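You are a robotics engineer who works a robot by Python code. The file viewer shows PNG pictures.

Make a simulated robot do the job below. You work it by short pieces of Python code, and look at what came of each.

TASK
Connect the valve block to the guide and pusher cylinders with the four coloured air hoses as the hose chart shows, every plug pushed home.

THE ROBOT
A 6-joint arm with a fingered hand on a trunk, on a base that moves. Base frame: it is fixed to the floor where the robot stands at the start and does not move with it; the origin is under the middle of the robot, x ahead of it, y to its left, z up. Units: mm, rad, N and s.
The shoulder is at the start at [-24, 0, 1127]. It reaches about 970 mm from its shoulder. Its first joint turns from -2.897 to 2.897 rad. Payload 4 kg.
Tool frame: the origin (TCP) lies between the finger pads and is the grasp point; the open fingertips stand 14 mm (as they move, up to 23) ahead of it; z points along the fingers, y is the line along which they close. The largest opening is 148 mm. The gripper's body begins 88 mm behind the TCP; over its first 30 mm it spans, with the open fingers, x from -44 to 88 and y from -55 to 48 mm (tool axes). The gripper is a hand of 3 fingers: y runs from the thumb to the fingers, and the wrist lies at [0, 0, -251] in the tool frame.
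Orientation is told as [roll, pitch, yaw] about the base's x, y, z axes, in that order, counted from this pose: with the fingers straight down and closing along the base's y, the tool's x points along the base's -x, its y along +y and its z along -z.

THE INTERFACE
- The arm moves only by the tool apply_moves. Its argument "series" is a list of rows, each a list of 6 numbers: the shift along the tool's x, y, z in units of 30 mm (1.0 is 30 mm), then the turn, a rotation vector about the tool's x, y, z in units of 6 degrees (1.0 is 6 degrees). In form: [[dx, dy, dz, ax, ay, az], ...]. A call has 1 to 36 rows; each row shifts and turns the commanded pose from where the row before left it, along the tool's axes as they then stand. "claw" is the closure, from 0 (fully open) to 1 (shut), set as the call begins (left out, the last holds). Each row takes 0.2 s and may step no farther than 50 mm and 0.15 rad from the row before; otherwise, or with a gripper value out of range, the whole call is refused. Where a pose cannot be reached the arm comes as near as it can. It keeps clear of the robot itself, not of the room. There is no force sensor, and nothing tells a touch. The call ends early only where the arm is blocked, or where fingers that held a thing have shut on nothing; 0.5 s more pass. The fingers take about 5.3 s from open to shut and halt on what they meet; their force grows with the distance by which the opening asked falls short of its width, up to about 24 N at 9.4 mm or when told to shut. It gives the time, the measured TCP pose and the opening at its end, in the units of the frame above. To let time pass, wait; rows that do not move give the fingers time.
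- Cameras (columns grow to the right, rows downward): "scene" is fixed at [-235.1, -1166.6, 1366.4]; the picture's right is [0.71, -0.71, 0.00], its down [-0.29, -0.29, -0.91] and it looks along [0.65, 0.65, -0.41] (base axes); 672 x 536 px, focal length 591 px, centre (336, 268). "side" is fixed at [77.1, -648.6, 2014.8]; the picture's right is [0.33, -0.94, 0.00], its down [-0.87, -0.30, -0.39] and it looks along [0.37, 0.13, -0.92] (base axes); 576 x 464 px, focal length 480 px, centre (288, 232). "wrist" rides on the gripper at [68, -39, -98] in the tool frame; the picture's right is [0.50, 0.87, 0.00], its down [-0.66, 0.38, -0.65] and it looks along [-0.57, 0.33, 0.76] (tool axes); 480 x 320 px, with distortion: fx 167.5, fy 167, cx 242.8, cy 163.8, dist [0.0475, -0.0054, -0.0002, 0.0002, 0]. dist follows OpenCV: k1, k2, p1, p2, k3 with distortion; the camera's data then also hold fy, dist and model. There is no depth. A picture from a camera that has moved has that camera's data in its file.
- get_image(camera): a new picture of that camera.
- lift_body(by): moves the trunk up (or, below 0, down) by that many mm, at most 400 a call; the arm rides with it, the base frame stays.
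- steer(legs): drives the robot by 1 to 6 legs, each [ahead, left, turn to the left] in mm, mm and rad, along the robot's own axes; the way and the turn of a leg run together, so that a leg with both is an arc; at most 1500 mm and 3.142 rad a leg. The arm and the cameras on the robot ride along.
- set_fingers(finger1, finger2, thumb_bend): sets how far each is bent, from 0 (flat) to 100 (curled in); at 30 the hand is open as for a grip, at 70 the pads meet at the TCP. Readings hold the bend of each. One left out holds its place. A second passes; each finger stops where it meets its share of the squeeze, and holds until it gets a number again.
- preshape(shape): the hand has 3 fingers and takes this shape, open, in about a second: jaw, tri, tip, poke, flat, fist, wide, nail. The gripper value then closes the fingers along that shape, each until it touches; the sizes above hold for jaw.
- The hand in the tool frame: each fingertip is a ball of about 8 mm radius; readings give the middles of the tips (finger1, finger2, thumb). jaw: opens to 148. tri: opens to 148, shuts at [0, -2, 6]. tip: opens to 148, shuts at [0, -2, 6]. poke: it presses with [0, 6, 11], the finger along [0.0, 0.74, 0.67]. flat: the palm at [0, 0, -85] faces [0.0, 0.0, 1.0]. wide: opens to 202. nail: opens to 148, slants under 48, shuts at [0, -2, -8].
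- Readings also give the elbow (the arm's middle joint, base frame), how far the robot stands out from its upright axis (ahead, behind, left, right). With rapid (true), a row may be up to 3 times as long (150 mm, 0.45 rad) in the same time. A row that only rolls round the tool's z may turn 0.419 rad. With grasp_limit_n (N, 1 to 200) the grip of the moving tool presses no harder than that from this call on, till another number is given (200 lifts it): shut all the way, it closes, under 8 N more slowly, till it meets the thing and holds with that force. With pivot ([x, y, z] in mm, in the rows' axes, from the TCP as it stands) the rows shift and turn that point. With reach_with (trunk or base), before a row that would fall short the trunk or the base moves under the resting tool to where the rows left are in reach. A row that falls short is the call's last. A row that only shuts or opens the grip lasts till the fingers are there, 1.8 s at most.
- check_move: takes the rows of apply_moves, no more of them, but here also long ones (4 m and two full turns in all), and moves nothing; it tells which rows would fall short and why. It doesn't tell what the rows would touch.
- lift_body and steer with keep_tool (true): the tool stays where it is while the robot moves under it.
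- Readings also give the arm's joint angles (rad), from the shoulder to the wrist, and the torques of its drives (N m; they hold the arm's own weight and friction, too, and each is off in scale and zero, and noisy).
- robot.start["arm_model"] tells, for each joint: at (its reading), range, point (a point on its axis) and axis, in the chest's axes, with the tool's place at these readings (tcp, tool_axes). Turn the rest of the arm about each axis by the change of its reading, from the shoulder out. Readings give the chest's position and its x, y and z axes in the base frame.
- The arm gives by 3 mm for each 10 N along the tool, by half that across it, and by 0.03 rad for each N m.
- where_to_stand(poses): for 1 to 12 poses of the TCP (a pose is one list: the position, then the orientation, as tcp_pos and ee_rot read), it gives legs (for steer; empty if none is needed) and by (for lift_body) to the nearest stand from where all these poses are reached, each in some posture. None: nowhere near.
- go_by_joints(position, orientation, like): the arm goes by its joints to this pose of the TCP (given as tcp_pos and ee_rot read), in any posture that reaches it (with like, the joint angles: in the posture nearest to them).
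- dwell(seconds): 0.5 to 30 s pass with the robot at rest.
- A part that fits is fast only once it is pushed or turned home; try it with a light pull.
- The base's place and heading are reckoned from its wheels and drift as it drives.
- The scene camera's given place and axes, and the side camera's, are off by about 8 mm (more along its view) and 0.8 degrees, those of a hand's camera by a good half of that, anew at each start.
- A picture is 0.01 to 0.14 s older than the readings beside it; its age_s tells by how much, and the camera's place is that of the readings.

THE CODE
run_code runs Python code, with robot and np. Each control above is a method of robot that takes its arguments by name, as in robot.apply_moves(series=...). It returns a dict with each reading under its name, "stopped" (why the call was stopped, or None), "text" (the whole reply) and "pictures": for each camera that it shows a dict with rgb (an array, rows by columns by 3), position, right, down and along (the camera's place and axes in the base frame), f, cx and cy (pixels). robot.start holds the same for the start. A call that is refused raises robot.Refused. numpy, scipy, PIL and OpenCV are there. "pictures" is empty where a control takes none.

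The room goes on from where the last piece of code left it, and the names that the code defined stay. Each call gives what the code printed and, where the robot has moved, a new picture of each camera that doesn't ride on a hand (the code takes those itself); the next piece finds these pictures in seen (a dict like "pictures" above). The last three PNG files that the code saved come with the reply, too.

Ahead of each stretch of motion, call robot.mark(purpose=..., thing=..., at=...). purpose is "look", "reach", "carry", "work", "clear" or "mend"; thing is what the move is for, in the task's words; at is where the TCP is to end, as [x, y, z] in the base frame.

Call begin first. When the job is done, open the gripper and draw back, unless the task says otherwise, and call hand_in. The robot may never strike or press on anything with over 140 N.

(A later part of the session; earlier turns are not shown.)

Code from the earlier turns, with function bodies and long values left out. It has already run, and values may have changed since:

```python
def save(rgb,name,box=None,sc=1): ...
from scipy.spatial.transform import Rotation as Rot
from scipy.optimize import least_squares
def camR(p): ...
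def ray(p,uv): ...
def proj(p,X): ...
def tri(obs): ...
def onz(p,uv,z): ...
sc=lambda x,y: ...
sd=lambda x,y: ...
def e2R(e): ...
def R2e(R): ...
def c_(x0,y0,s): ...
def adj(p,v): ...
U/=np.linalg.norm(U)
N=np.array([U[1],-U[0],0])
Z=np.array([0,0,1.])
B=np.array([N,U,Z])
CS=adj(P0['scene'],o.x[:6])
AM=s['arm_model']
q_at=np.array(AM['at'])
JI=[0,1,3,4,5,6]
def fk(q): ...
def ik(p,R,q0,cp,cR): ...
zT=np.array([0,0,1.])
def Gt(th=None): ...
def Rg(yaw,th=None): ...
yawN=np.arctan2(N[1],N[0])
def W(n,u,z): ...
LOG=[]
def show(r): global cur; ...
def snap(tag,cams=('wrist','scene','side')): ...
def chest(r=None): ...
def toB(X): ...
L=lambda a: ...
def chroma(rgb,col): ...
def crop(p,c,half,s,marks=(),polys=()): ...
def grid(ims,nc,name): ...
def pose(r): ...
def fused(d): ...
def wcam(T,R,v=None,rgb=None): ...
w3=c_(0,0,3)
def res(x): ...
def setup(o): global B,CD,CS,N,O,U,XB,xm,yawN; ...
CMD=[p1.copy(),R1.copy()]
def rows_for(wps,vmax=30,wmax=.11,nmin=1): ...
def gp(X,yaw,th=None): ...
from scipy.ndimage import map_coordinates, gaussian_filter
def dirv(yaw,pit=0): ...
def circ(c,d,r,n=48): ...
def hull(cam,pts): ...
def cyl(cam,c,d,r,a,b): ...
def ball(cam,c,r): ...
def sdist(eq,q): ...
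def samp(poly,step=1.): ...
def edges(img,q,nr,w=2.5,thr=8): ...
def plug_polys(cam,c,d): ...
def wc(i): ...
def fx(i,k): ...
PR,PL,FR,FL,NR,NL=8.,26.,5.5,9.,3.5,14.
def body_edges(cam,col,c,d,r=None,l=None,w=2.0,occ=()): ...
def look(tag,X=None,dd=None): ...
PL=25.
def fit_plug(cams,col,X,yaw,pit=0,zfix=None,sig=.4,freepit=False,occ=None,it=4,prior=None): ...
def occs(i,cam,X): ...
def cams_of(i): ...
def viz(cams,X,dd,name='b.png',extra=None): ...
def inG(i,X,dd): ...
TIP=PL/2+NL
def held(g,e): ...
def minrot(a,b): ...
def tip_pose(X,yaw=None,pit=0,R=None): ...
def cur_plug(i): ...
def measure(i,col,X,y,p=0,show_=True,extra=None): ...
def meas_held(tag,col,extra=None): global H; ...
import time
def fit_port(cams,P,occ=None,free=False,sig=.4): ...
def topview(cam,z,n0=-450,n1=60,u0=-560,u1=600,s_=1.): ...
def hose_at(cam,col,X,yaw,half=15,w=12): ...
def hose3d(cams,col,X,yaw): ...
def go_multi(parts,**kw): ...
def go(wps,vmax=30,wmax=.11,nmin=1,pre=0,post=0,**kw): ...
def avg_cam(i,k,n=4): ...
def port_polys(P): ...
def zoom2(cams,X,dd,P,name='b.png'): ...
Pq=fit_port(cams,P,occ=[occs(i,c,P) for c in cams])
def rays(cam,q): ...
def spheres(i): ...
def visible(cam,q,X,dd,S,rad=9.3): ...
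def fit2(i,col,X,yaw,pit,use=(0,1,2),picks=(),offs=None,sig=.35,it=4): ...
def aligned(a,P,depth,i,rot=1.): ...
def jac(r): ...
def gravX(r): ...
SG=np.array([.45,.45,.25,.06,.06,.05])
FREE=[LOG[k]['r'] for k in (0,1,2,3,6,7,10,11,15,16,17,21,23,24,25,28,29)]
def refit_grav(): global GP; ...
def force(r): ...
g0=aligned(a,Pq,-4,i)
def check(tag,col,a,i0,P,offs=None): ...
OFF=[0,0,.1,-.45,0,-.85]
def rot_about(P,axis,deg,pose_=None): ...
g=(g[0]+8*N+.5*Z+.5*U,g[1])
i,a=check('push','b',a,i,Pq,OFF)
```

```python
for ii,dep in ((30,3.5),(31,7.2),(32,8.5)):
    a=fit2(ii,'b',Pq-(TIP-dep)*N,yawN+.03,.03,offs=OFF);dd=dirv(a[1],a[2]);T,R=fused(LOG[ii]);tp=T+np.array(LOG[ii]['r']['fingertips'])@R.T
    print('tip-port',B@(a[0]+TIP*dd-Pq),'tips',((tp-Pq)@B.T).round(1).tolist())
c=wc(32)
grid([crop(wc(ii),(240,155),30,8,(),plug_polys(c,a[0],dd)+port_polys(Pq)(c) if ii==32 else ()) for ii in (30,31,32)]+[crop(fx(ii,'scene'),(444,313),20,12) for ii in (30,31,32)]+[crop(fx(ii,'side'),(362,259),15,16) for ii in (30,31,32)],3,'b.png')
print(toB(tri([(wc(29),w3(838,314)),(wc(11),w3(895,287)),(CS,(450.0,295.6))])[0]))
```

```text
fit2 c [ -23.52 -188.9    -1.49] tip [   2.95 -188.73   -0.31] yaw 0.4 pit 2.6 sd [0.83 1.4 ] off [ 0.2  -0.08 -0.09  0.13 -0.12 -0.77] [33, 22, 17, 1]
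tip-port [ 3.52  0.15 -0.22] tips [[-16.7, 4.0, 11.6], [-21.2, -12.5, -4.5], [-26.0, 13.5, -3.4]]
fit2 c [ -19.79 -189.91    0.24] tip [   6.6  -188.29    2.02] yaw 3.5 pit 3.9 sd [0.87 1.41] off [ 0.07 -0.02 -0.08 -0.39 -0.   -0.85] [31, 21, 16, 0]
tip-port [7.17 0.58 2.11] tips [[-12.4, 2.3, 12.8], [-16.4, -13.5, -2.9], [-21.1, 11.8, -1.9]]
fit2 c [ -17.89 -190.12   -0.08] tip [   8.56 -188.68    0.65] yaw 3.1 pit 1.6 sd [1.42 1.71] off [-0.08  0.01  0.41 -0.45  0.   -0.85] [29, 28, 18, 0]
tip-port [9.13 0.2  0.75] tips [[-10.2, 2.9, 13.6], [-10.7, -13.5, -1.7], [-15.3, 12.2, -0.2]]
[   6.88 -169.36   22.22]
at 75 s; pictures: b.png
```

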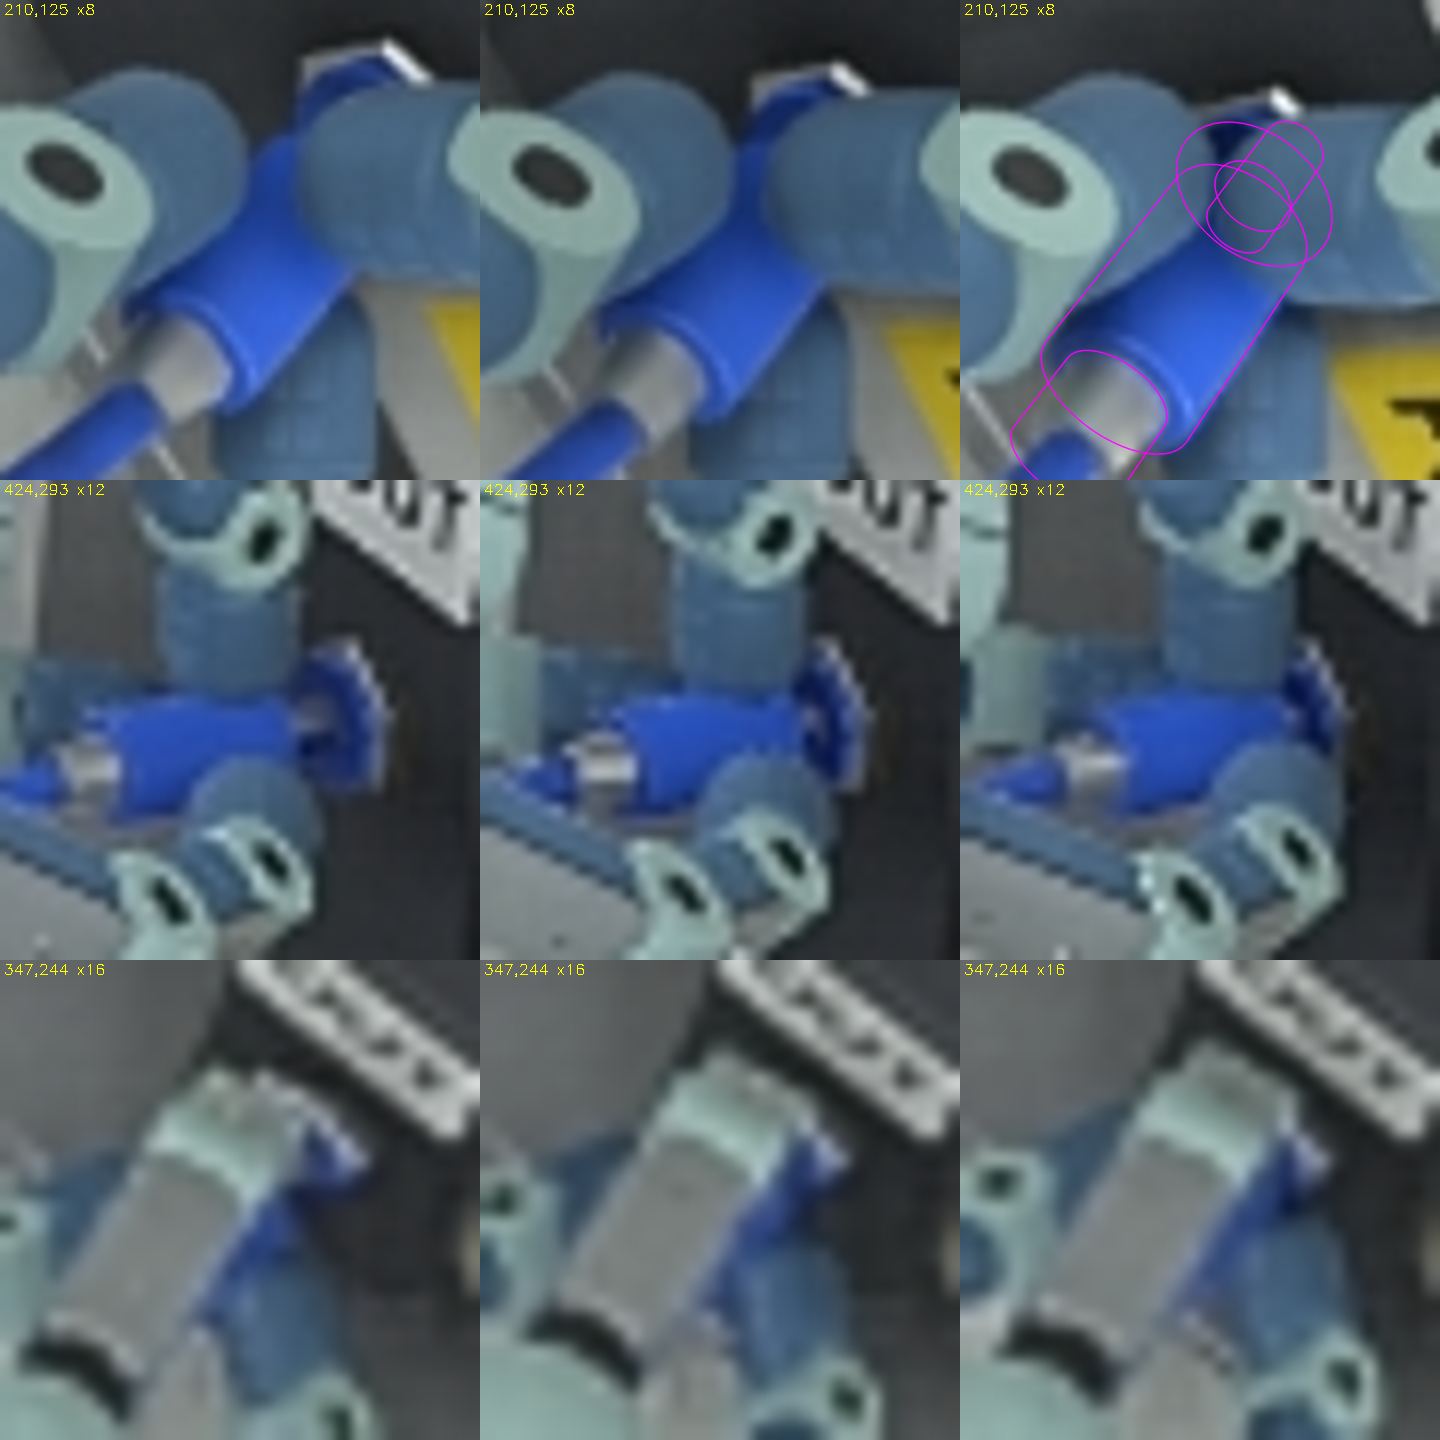

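```python
g=(CMD[0]+4*N+.7*U-.3*Z,CMD[1]);robot.mark(purpose='work',thing='blue hose plug into pusher OUT',at=L(g[0]))
go([g],vmax=3,nmin=2,pre=1,grasp_limit_n=22);print('push force',force(cur))
time.sleep(3)
def check_in(tag,col,P,deps,offs=None):
    i=look(tag);T,R=fused(LOG[i]);tp=T+np.array(cur['fingertips'])@R.T
    for dep in deps:
        a=fit2(i,col,P-(TIP-dep)*N,yawN+.0,.0,offs=offs);dd=dirv(a[1],a[2]);print('  tip-port',B@(a[0]+TIP*dd-P))
    print('tips',((tp-P)@B.T).round(1).tolist())
    viz(cams_of(i),a[0],dd,extra=port_polys(P));return i,a
i,a=check_in('push','b',Pq,(9.5,13),OFF)
```

```text
t 76.5 tcp [520.3, -694.8, 921.3] [0.832, 0.908, -2.419] stop None 
 bend [72.0, 74.0, 66.0] [[8.0, -1.6, 2.7], [2.2, 8.4, -0.5], [-0.4, -14.5, 5.4]] 
 q [0.471, 0.944, 0.0, 1.431, -1.035, -0.735, 1.698] tq [-0.47, -20.29, 0.22, -6.41, 0.67, -0.03, 0.05]
 rows 3 w 11.1 err(bench) [-4.33 -0.89  2.42] [-0.18 -0.14 -0.13]
push force [11.26 -0.85 -8.01]
snap 33 push
fused-cmd [-3.59 -0.03  2.65] tips G [[3.6, 5.4, 14.9], [0.7, -6.2, 16.2], [-0.0, 12.4, 1.3]]
fit2 c [ -16.36 -190.05   -1.15] tip [  10.04 -188.61    0.69] yaw 3.1 pit 4.0 sd [1.34 1.48] off [ 0.06 -0.06  0.2   0.25 -0.   -0.85] [38, 25, 9, 0]
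  tip-port [10.61  0.27  0.78]
fit2 c [ -16.34 -189.97   -1.06] tip [  10.04 -188.4     0.92] yaw 3.4 pit 4.3 sd [1.27 1.42] off [ 0.06 -0.06  0.19  0.12 -0.   -0.85] [39, 25, 8, 0]
  tip-port [10.61  0.48  1.01]
tips [[-5.3, 8.7, 15.0], [-6.0, -3.2, 16.3], [-9.8, 14.9, 1.4]]
at 76 s; pictures: scene, side, a.png, b.png
```

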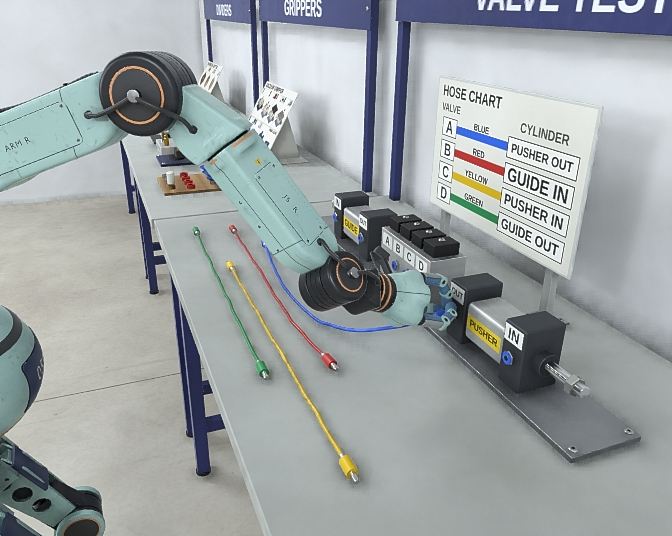

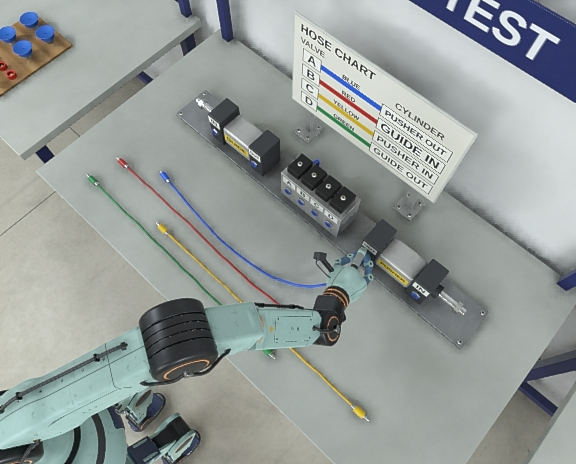

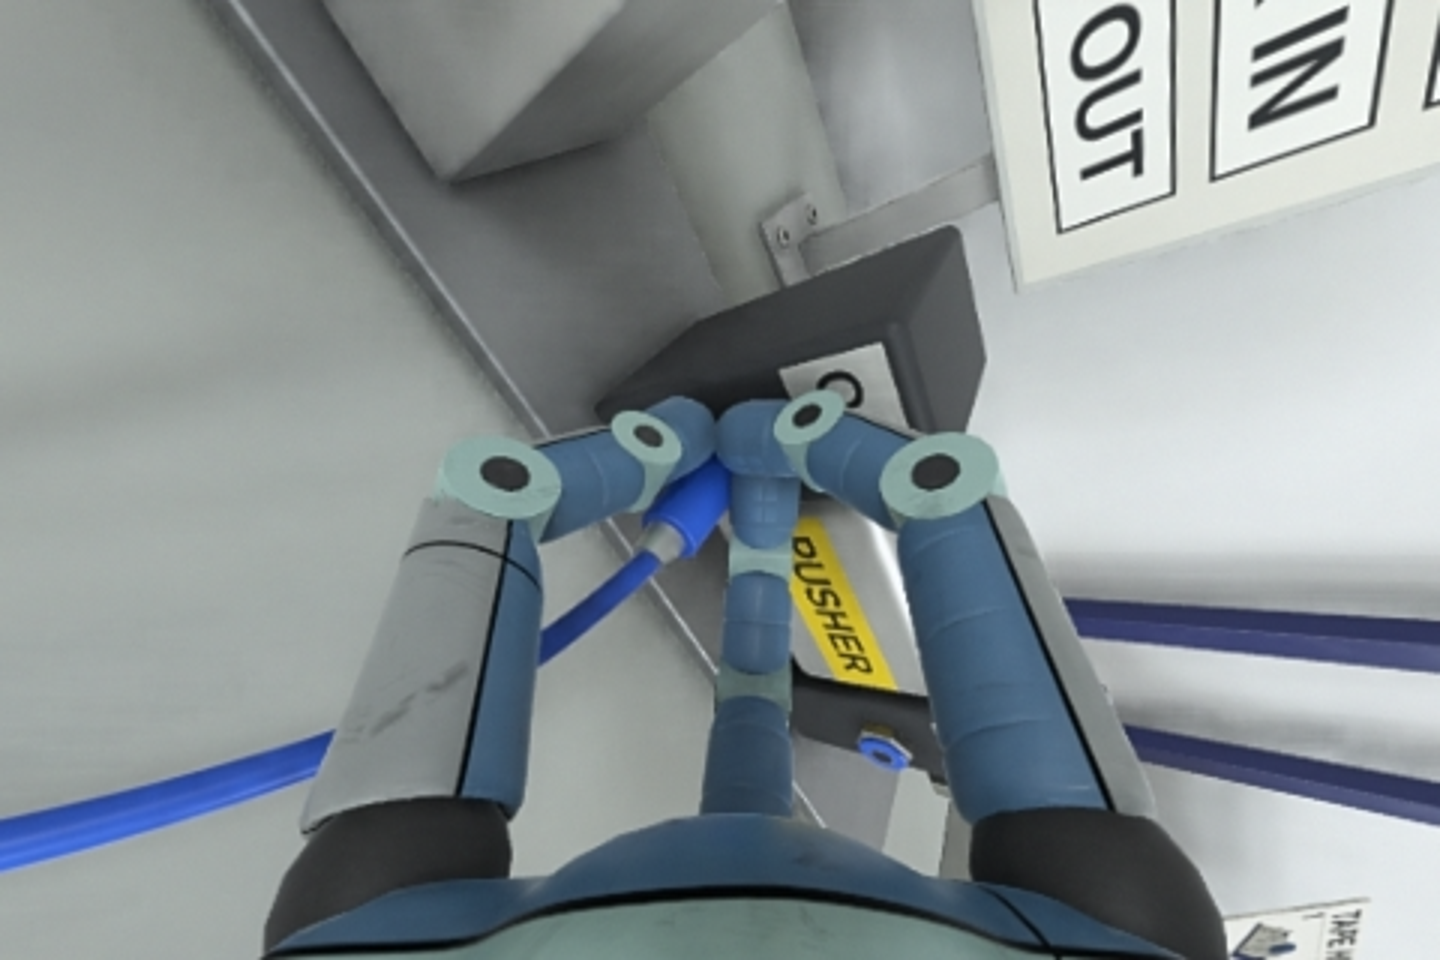

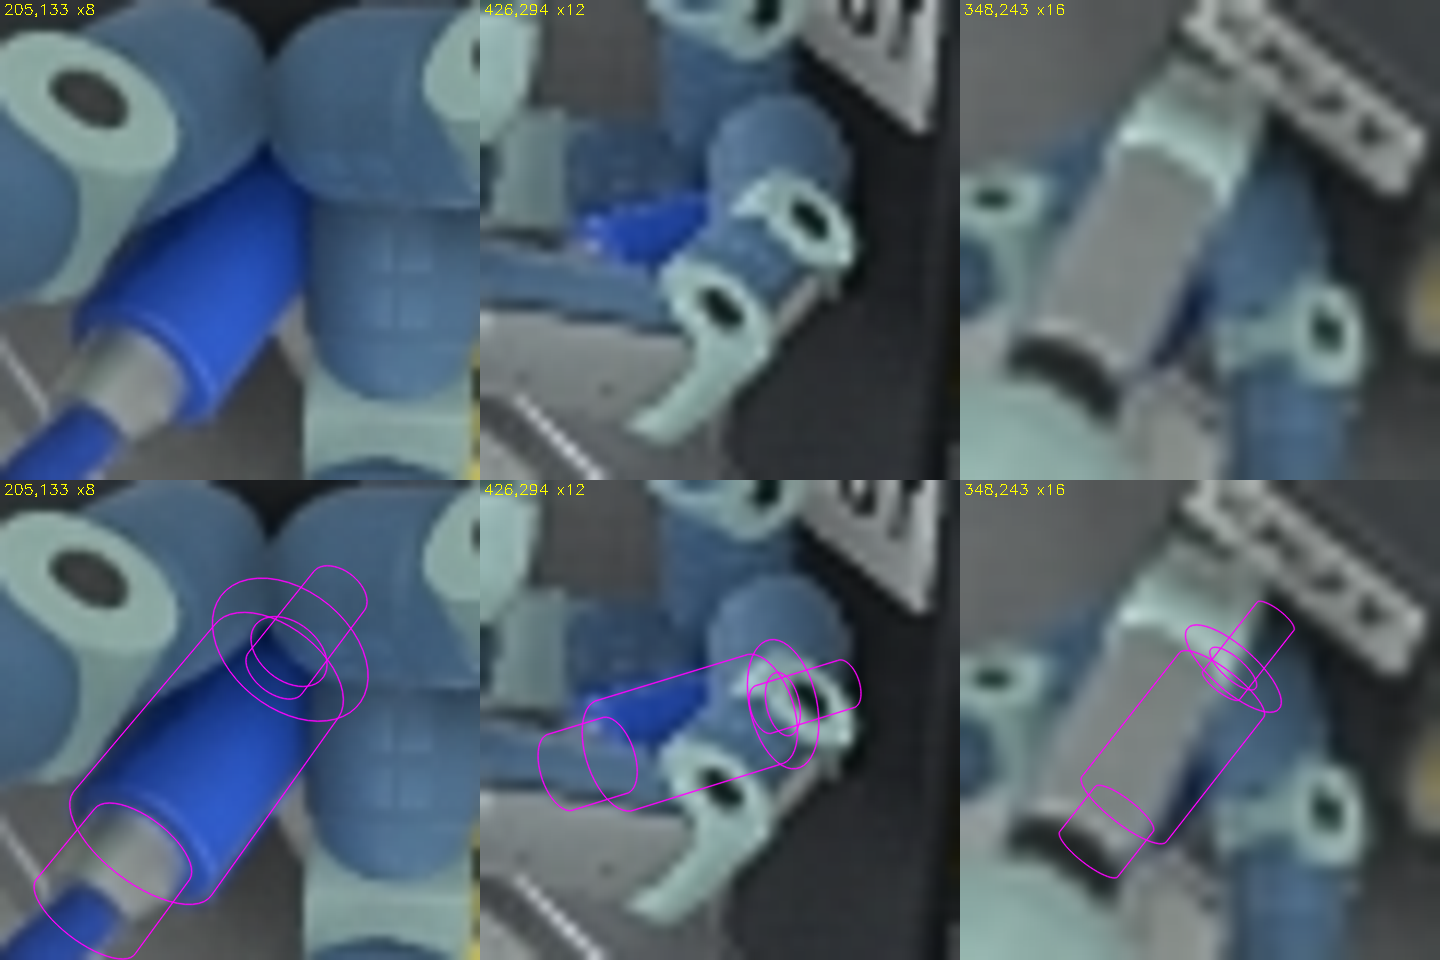

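```python
def axial_pose(P,n,th=80,yaw=0,du=1.2,dz=1.0,roll=0):
    R=Rot.from_rotvec(np.radians(roll)*N).as_matrix()@Rg(yawN+np.radians(yaw),np.radians(th));return P+n*N+du*U+dz*Z-R@(5*zT),R
g0=(CMD[0]-7*N+1.5*Z,CMD[1]);g=axial_pose(Pq,-35,76,6)
robot.mark(purpose='mend',thing='blue hose plug in pusher OUT',at=L(g[0]))
go_multi([([g0],4,.1,3),2,([g],7,.07,3)],claw=0.79,grasp_limit_n=8);print('force',force(cur))
time.sleep(3)
i,a=check_in('open','b',Pq,(9.5,13),OFF)
```

```text
t 79.1 tcp [493.3, -683.5, 911.8] [1.099, 0.999, -2.286] stop None 
 bend [62.0, 61.0, 62.0] [[19.8, 12.2, 5.7], [-21.7, 11.7, 5.9], [0.7, -22.9, 6.4]] 
 q [0.476, 0.967, 0.0, 1.611, -0.695, -0.993, 1.389] tq [1.23, -23.11, 0.33, -5.25, 0.46, -1.2, 0.02]
 rows 11 w 30.7 err(bench) [ 0.61  0.38 -1.36] [ 0.15  0.25 -0.05]
force [ 0.74 -0.26 -0.46]
snap 34 open
fused-cmd [ 0.29  1.06 -0.86] tips G [[13.8, -0.7, 28.9], [-1.9, -21.0, -3.7], [-0.5, 20.2, -2.0]]
fit2 c [ -18.22 -189.59   -0.67] tip [   8.25 -188.81    0.52] yaw 1.7 pit 2.6 sd [0.48 0.48] off [-0.    0.03  0.3  -0.25 -0.1  -0.96] [69, 30, 43, 16]
  tip-port [8.82 0.07 0.62]
fit2 c [ -12.47 -188.1     1.03] tip [  13.96 -186.72    2.39] yaw 3.0 pit 2.9 sd [0.95 1.03] off [-0.1   0.28 -1.66 -1.07  0.79 -3.1 ] [66, 0, 44, 17]
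  tip-port [14.53  2.16  2.48]
tips [[-28.3, 2.2, 22.5], [-34.8, -18.8, -12.7], [-38.1, 22.2, -10.7]]
at 79 s; pictures: scene, side, a.png, b.png
```

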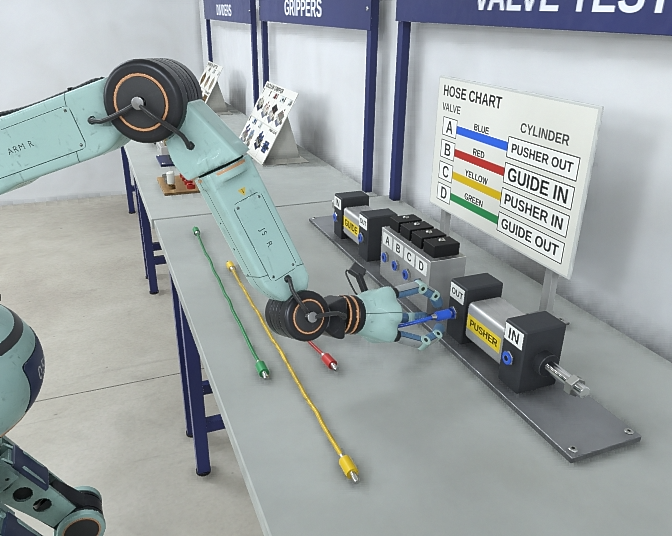

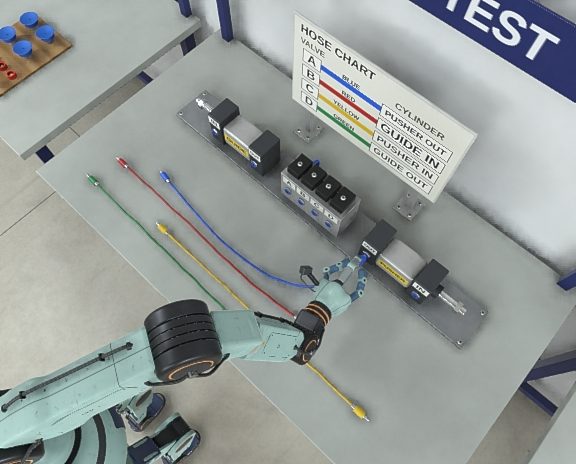

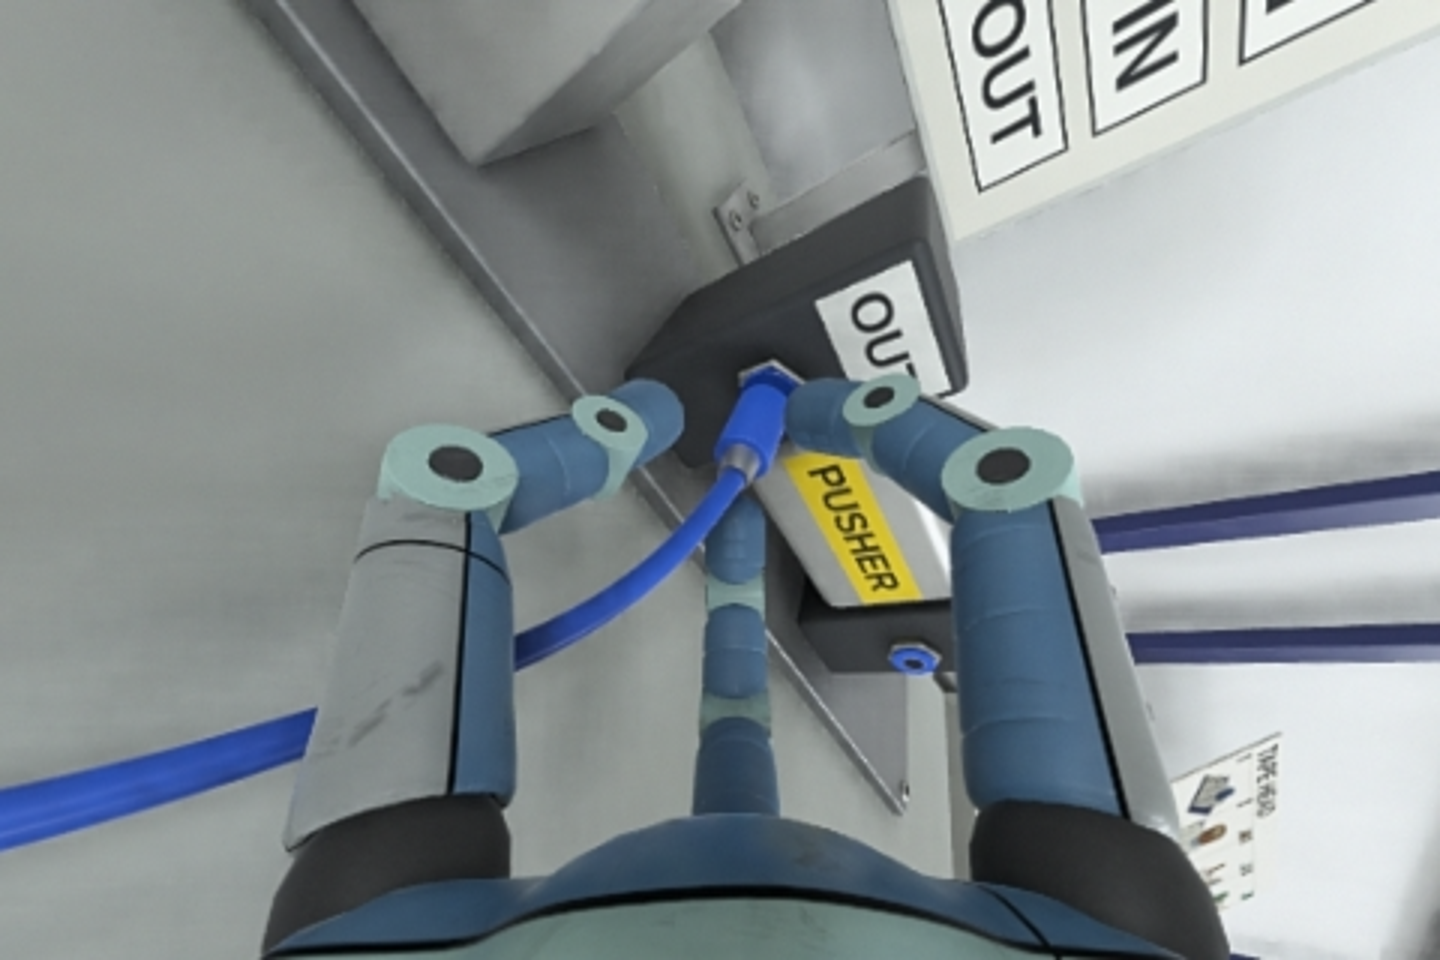

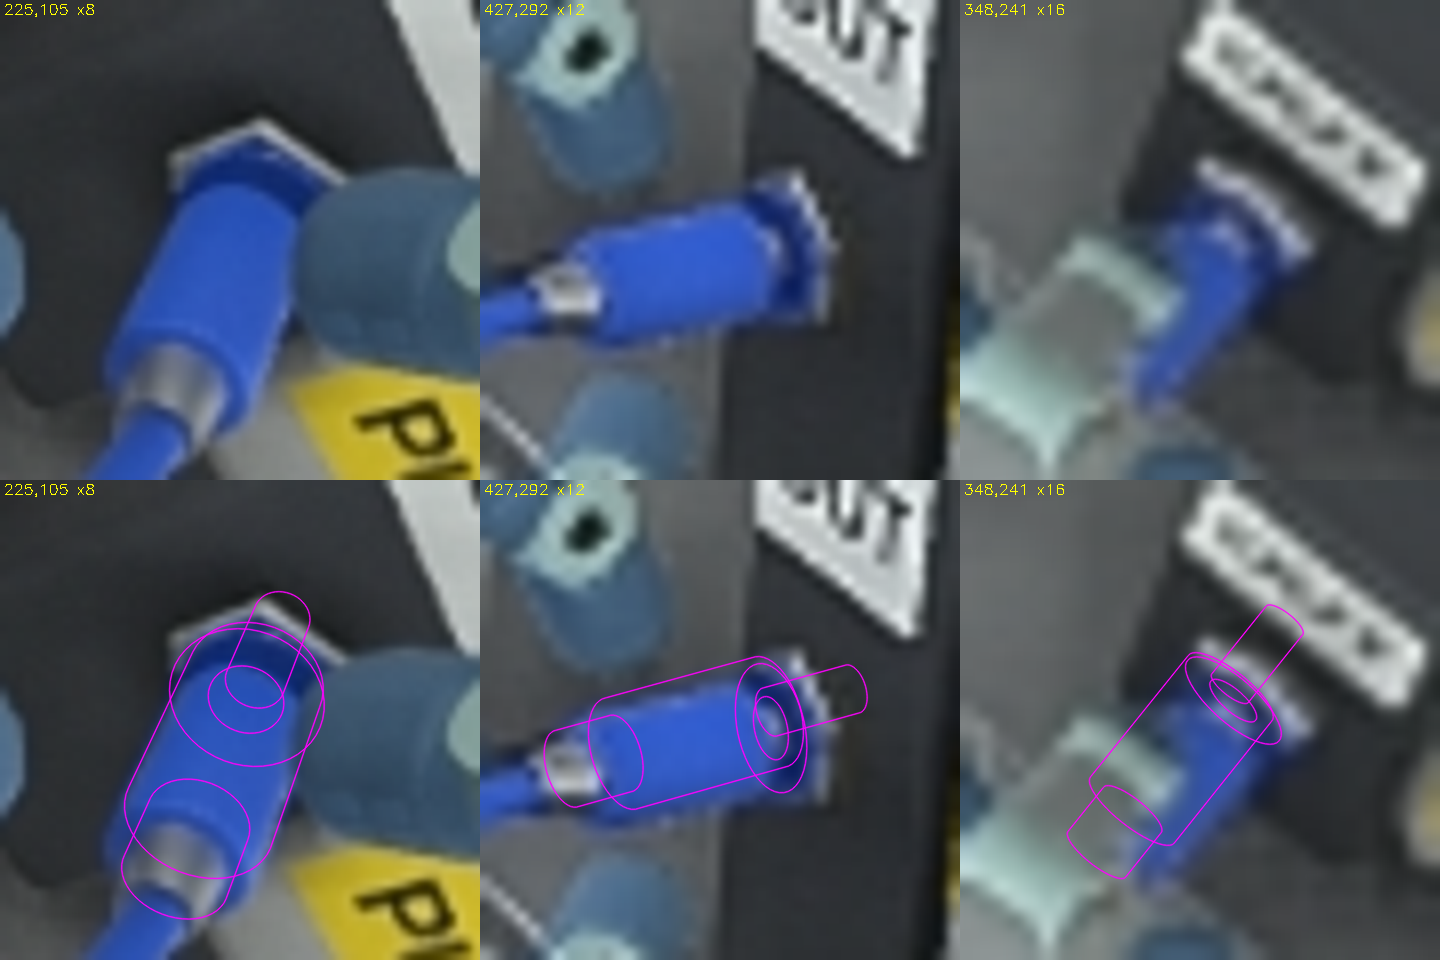

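```python
g=axial_pose(Pq,-37,85,2,du=-.3,dz=0.5)
robot.mark(purpose='reach',thing='blue hose plug in pusher OUT',at=L(g[0]))
go([g],vmax=5,wmax=.08,claw=0.86)
go([tuple(CMD)],claw=1,grasp_limit_n=8)
print('force',force(cur))
i,a=check_in('closed','b',Pq,(9,),OFF)
```

```text
t 80.2 tcp [491.1, -681.6, 910.2] [1.388, 1.041, -2.103] stop None 
 bend [65.0, 65.0, 64.0] [[15.7, 9.1, 6.6], [-15.4, 8.5, 6.0], [-0.1, -18.9, 5.9]] 
 q [0.456, 1.04, 0.0, 1.616, -0.529, -1.185, 1.281] tq [1.95, -23.78, 0.31, -5.24, 0.24, -1.28, 0.08]
 rows 3 w 21.0 err(bench) [-0.02  2.4  -1.68] [0.05 0.27 0.32]
t 81.5 tcp [491.2, -682.4, 911.4] [1.391, 1.042, -2.101] stop None 
 bend [67.0, 68.0, 68.0] [[10.3, 6.3, 6.3], [-10.3, 4.8, 5.4], [0.0, -11.5, 5.9]] 
 q [0.457, 1.04, 0.0, 1.618, -0.529, -1.187, 1.281] tq [0.84, -22.81, 0.25, -4.86, 0.14, -0.99, 0.02]
 rows 1 w 6.6 err(bench) [ 0.4   1.71 -0.48] [0.1  0.18 0.28]
force [ 2.12  0.4  -1.93]
snap 35 closed
fused-cmd [ 0.69  1.15 -0.5 ] tips G [[9.4, -0.3, 18.6], [0.5, -9.3, 2.3], [1.2, 10.0, 2.8]]
fit2 c [ -17.45 -186.38    2.83] tip [   8.87 -183.59    4.08] yaw 6.0 pit 2.7 sd [1.85 1.64] off [-0.    0.37 -0.14 -3.08 -0.68 -2.51] [51, 1, 34, 22]
  tip-port [9.44 5.28 4.17]
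tips [[-33.9, 0.6, 11.9], [-36.1, -8.4, -6.6], [-36.3, 10.8, -5.8]]
at 82 s; pictures: scene, side, a.png, b.png
```

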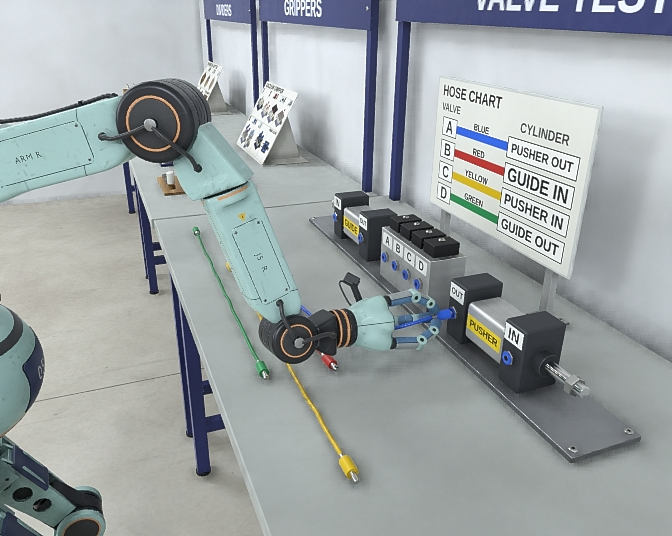

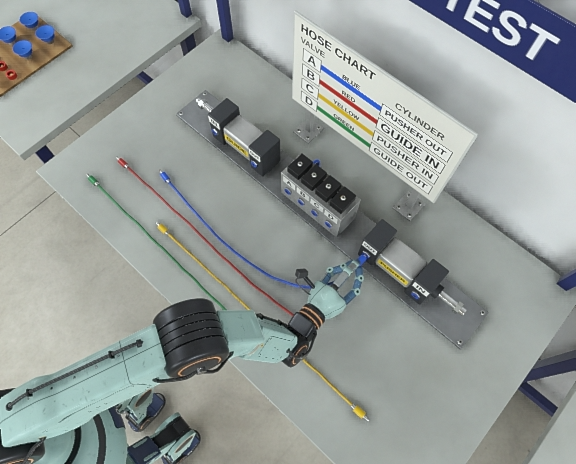

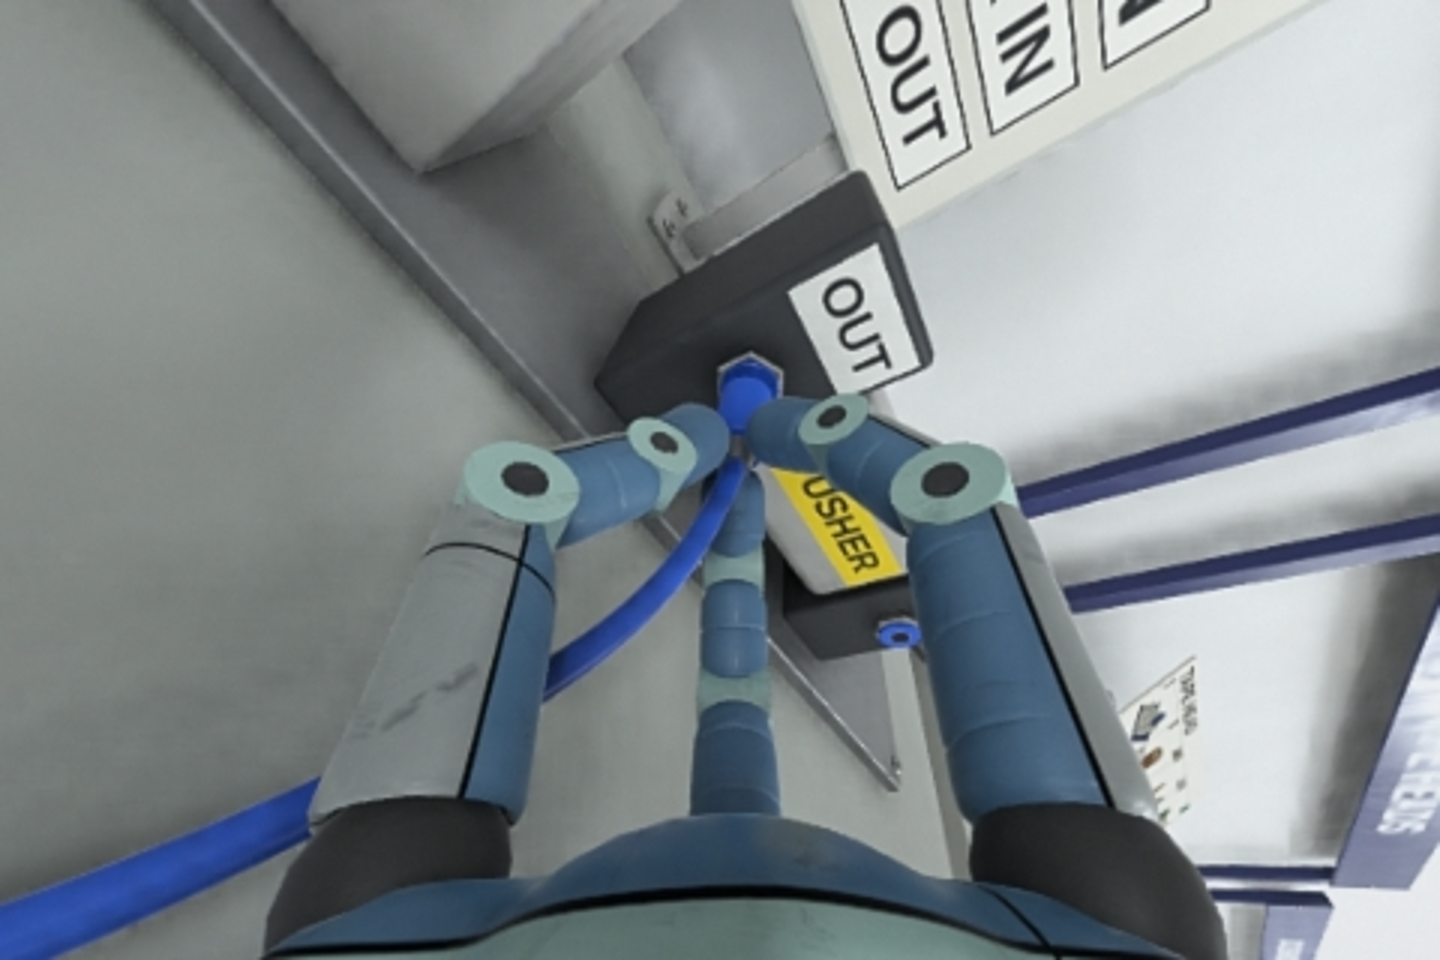

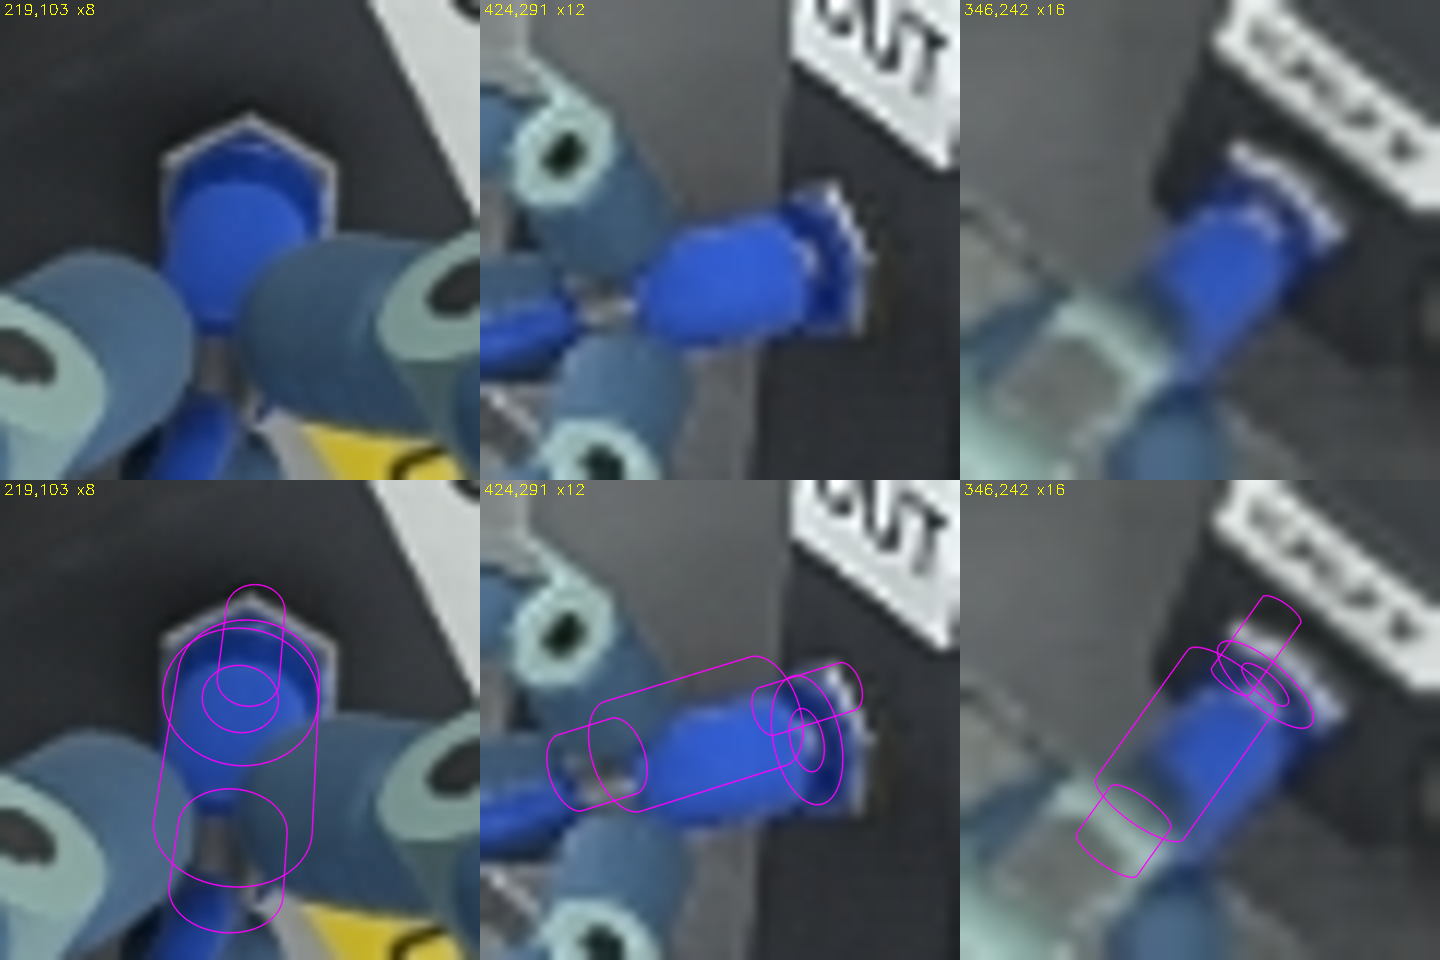

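```python
rob=lambda r:np.sign(r)*np.sqrt(np.log1p(r*r/2)*2)
def fit2(i,col,X,yaw,pit,use=(0,1,2),picks=(),offs=None,sig=.4,it=4,P=None):
    cams=cams_of(i);S=spheres(i);x=np.r_[X,yaw,pit,np.zeros(6) if offs is None else offs];x0=x.copy()
    ims=[gaussian_filter(chroma(c['rgb'],col),.5) for c in cams];sg=np.array([2,2,1,1,1,1])*sig
    for k in range(it):
        X,dd=x[:3],dirv(x[3],x[4]);E=[]
        for j in use:
            c=cams[j];o_=x[5+2*j:7+2*j];pb,eb=cyl(c,X,dd,PR,-PL/2,PL/2);pf,ef=cyl(c,X,dd,FR,-PL/2-FL,-PL/2);eh=cyl(c,X,dd,4,-PL/2-FL-25,-PL/2-FL)[1];behind=(c['position']-X)@dd<-PL/2
            q,nr=samp(pb,.8);keep=(sdist(ef,q)>1.5)&(sdist(eh,q)>1.5)&visible(c,q,X,dd,S)&((np.roll(nr,1,0)*np.roll(nr,-1,0)).sum(1)>.85)
            if not behind: keep&=sdist(cyl(c,X,dd,NR,PL/2,PL/2+NL)[1],q)>1.5
            e,ok=edges(ims[j],q-o_,nr,(4 if j==0 else 2.5) if k==0 else 1.8,thr=12);E.append((j,0,e[keep&ok]))
            if behind and j==0:
                q,nr=samp(pf,.8);keep=(sdist(eb,q)<-1.5)&visible(c,q,X,dd,S);e,ok=edges(ims[j],q-o_,-nr,4 if k==0 else 1.8,thr=12);E.append((j,1,e[keep&ok]))
        def f(x):
            X,dd=x[:3],dirv(x[3],x[4]);r=[(x[5:]-x0[5:])/sg,(x[:5]-x0[:5])/[8,8,8,.2,.2]]
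            for j,t,e in E:
                if len(e): r.append(rob(sdist((cyl(cams[j],X,dd,PR-.1,-PL/2,PL/2) if t==0 else cyl(cams[j],X,dd,FR,-PL/2-FL,-PL/2))[1],e+x[5+2*j:7+2*j])/(1.2 if k==0 else .5)))
            for j,a,uv in picks: r.append((proj(cams[j],X+a*dd)-uv-x[5+2*j:7+2*j])/.25)
            if P is not None: r.append((B@(X+(TIP-4)*dd-P))[1:]/.3)
            return np.concatenate(r)
        o=least_squares(f,x,x_scale=[1,1,1,.05,.05]+[1]*6);x=o.x
    sd_=np.sqrt(np.diag(np.linalg.inv(o.jac.T@o.jac)));X,dd=x[:3],dirv(x[3],x[4])
    print('fit2 c',toB(X),'tip',toB(X+TIP*dd),'yaw %.1f pit %.1f'%(np.degrees(x[3]-yawN),np.degrees(x[4])),'sd',np.degrees(sd_[3:5]),'off',x[5:],[len(e[2]) for e in E],'cost %.0f'%o.cost)
    return X,x[3],x[4]
def check_in(tag,col,P,deps,offs=None):
    i=look(tag);T,R=fused(LOG[i]);tp=T+np.array(cur['fingertips'])@R.T
    for dep in deps:
        a=fit2(i,col,P-(TIP-dep)*N,yawN+.0,.0,offs=offs,P=P);dd=dirv(a[1],a[2]);print('  tip-port',B@(a[0]+TIP*dd-P))
    print('tips',((tp-P)@B.T).round(1).tolist())
    viz(cams_of(i),a[0],dd,extra=port_polys(P));return i,a
g=(CMD[0]+11*N+.8*Z,CMD[1]);robot.mark(purpose='work',thing='blue hose plug, pushing it home in pusher OUT',at=L(g[0]))
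go([g],vmax=3.5,nmin=3,grasp_limit_n=10);print('push force',force(cur))
time.sleep(3)
i,a=check_in('push','b',Pq,(9,12),OFF)
```

```text
t 82.6 tcp [495.2, -685.3, 911.6] [1.391, 1.042, -2.103] stop None 
 bend [68.0, 69.0, 68.0] [[10.7, 5.0, 6.4], [-10.3, 3.8, 5.9], [0.0, -11.5, 5.9]] 
 q [0.452, 1.045, 0.0, 1.595, -0.527, -1.171, 1.29] tq [-1.9, -24.83, 0.29, -8.41, 0.29, -1.01, 0.07]
 rows 4 w 6.1 err(bench) [-5.78  0.67 -1.08] [0.1  0.18 0.17]
push force [14.65  0.28 -2.81]
snap 36 push
fused-cmd [-5.07  0.44 -0.9 ] tips G [[9.4, 1.0, 18.3], [0.7, -8.4, 1.6], [1.2, 10.0, 2.8]]
fit2 c [ -10.53 -189.02    0.12] tip [  15.97 -188.72   -0.03] yaw 0.6 pit -0.3 sd [1.39 1.44] off [-0.25  1.44 -0.04 -0.58  0.1  -1.24] [39, 0, 34, 23] cost 19
  tip-port [16.54  0.15  0.07]
fit2 c [ -10.5  -189.      0.07] tip [  16.   -188.73   -0.01] yaw 0.6 pit -0.2 sd [1.41 1.47] off [-0.3   1.43 -0.03 -0.58  0.09 -1.24] [39, 0, 34, 23] cost 19
  tip-port [16.57  0.15  0.08]
tips [[-28.7, 1.2, 12.0], [-30.5, -8.3, -6.7], [-31.1, 10.1, -5.4]]
at 83 s; pictures: scene, side, a.png, b.png
```

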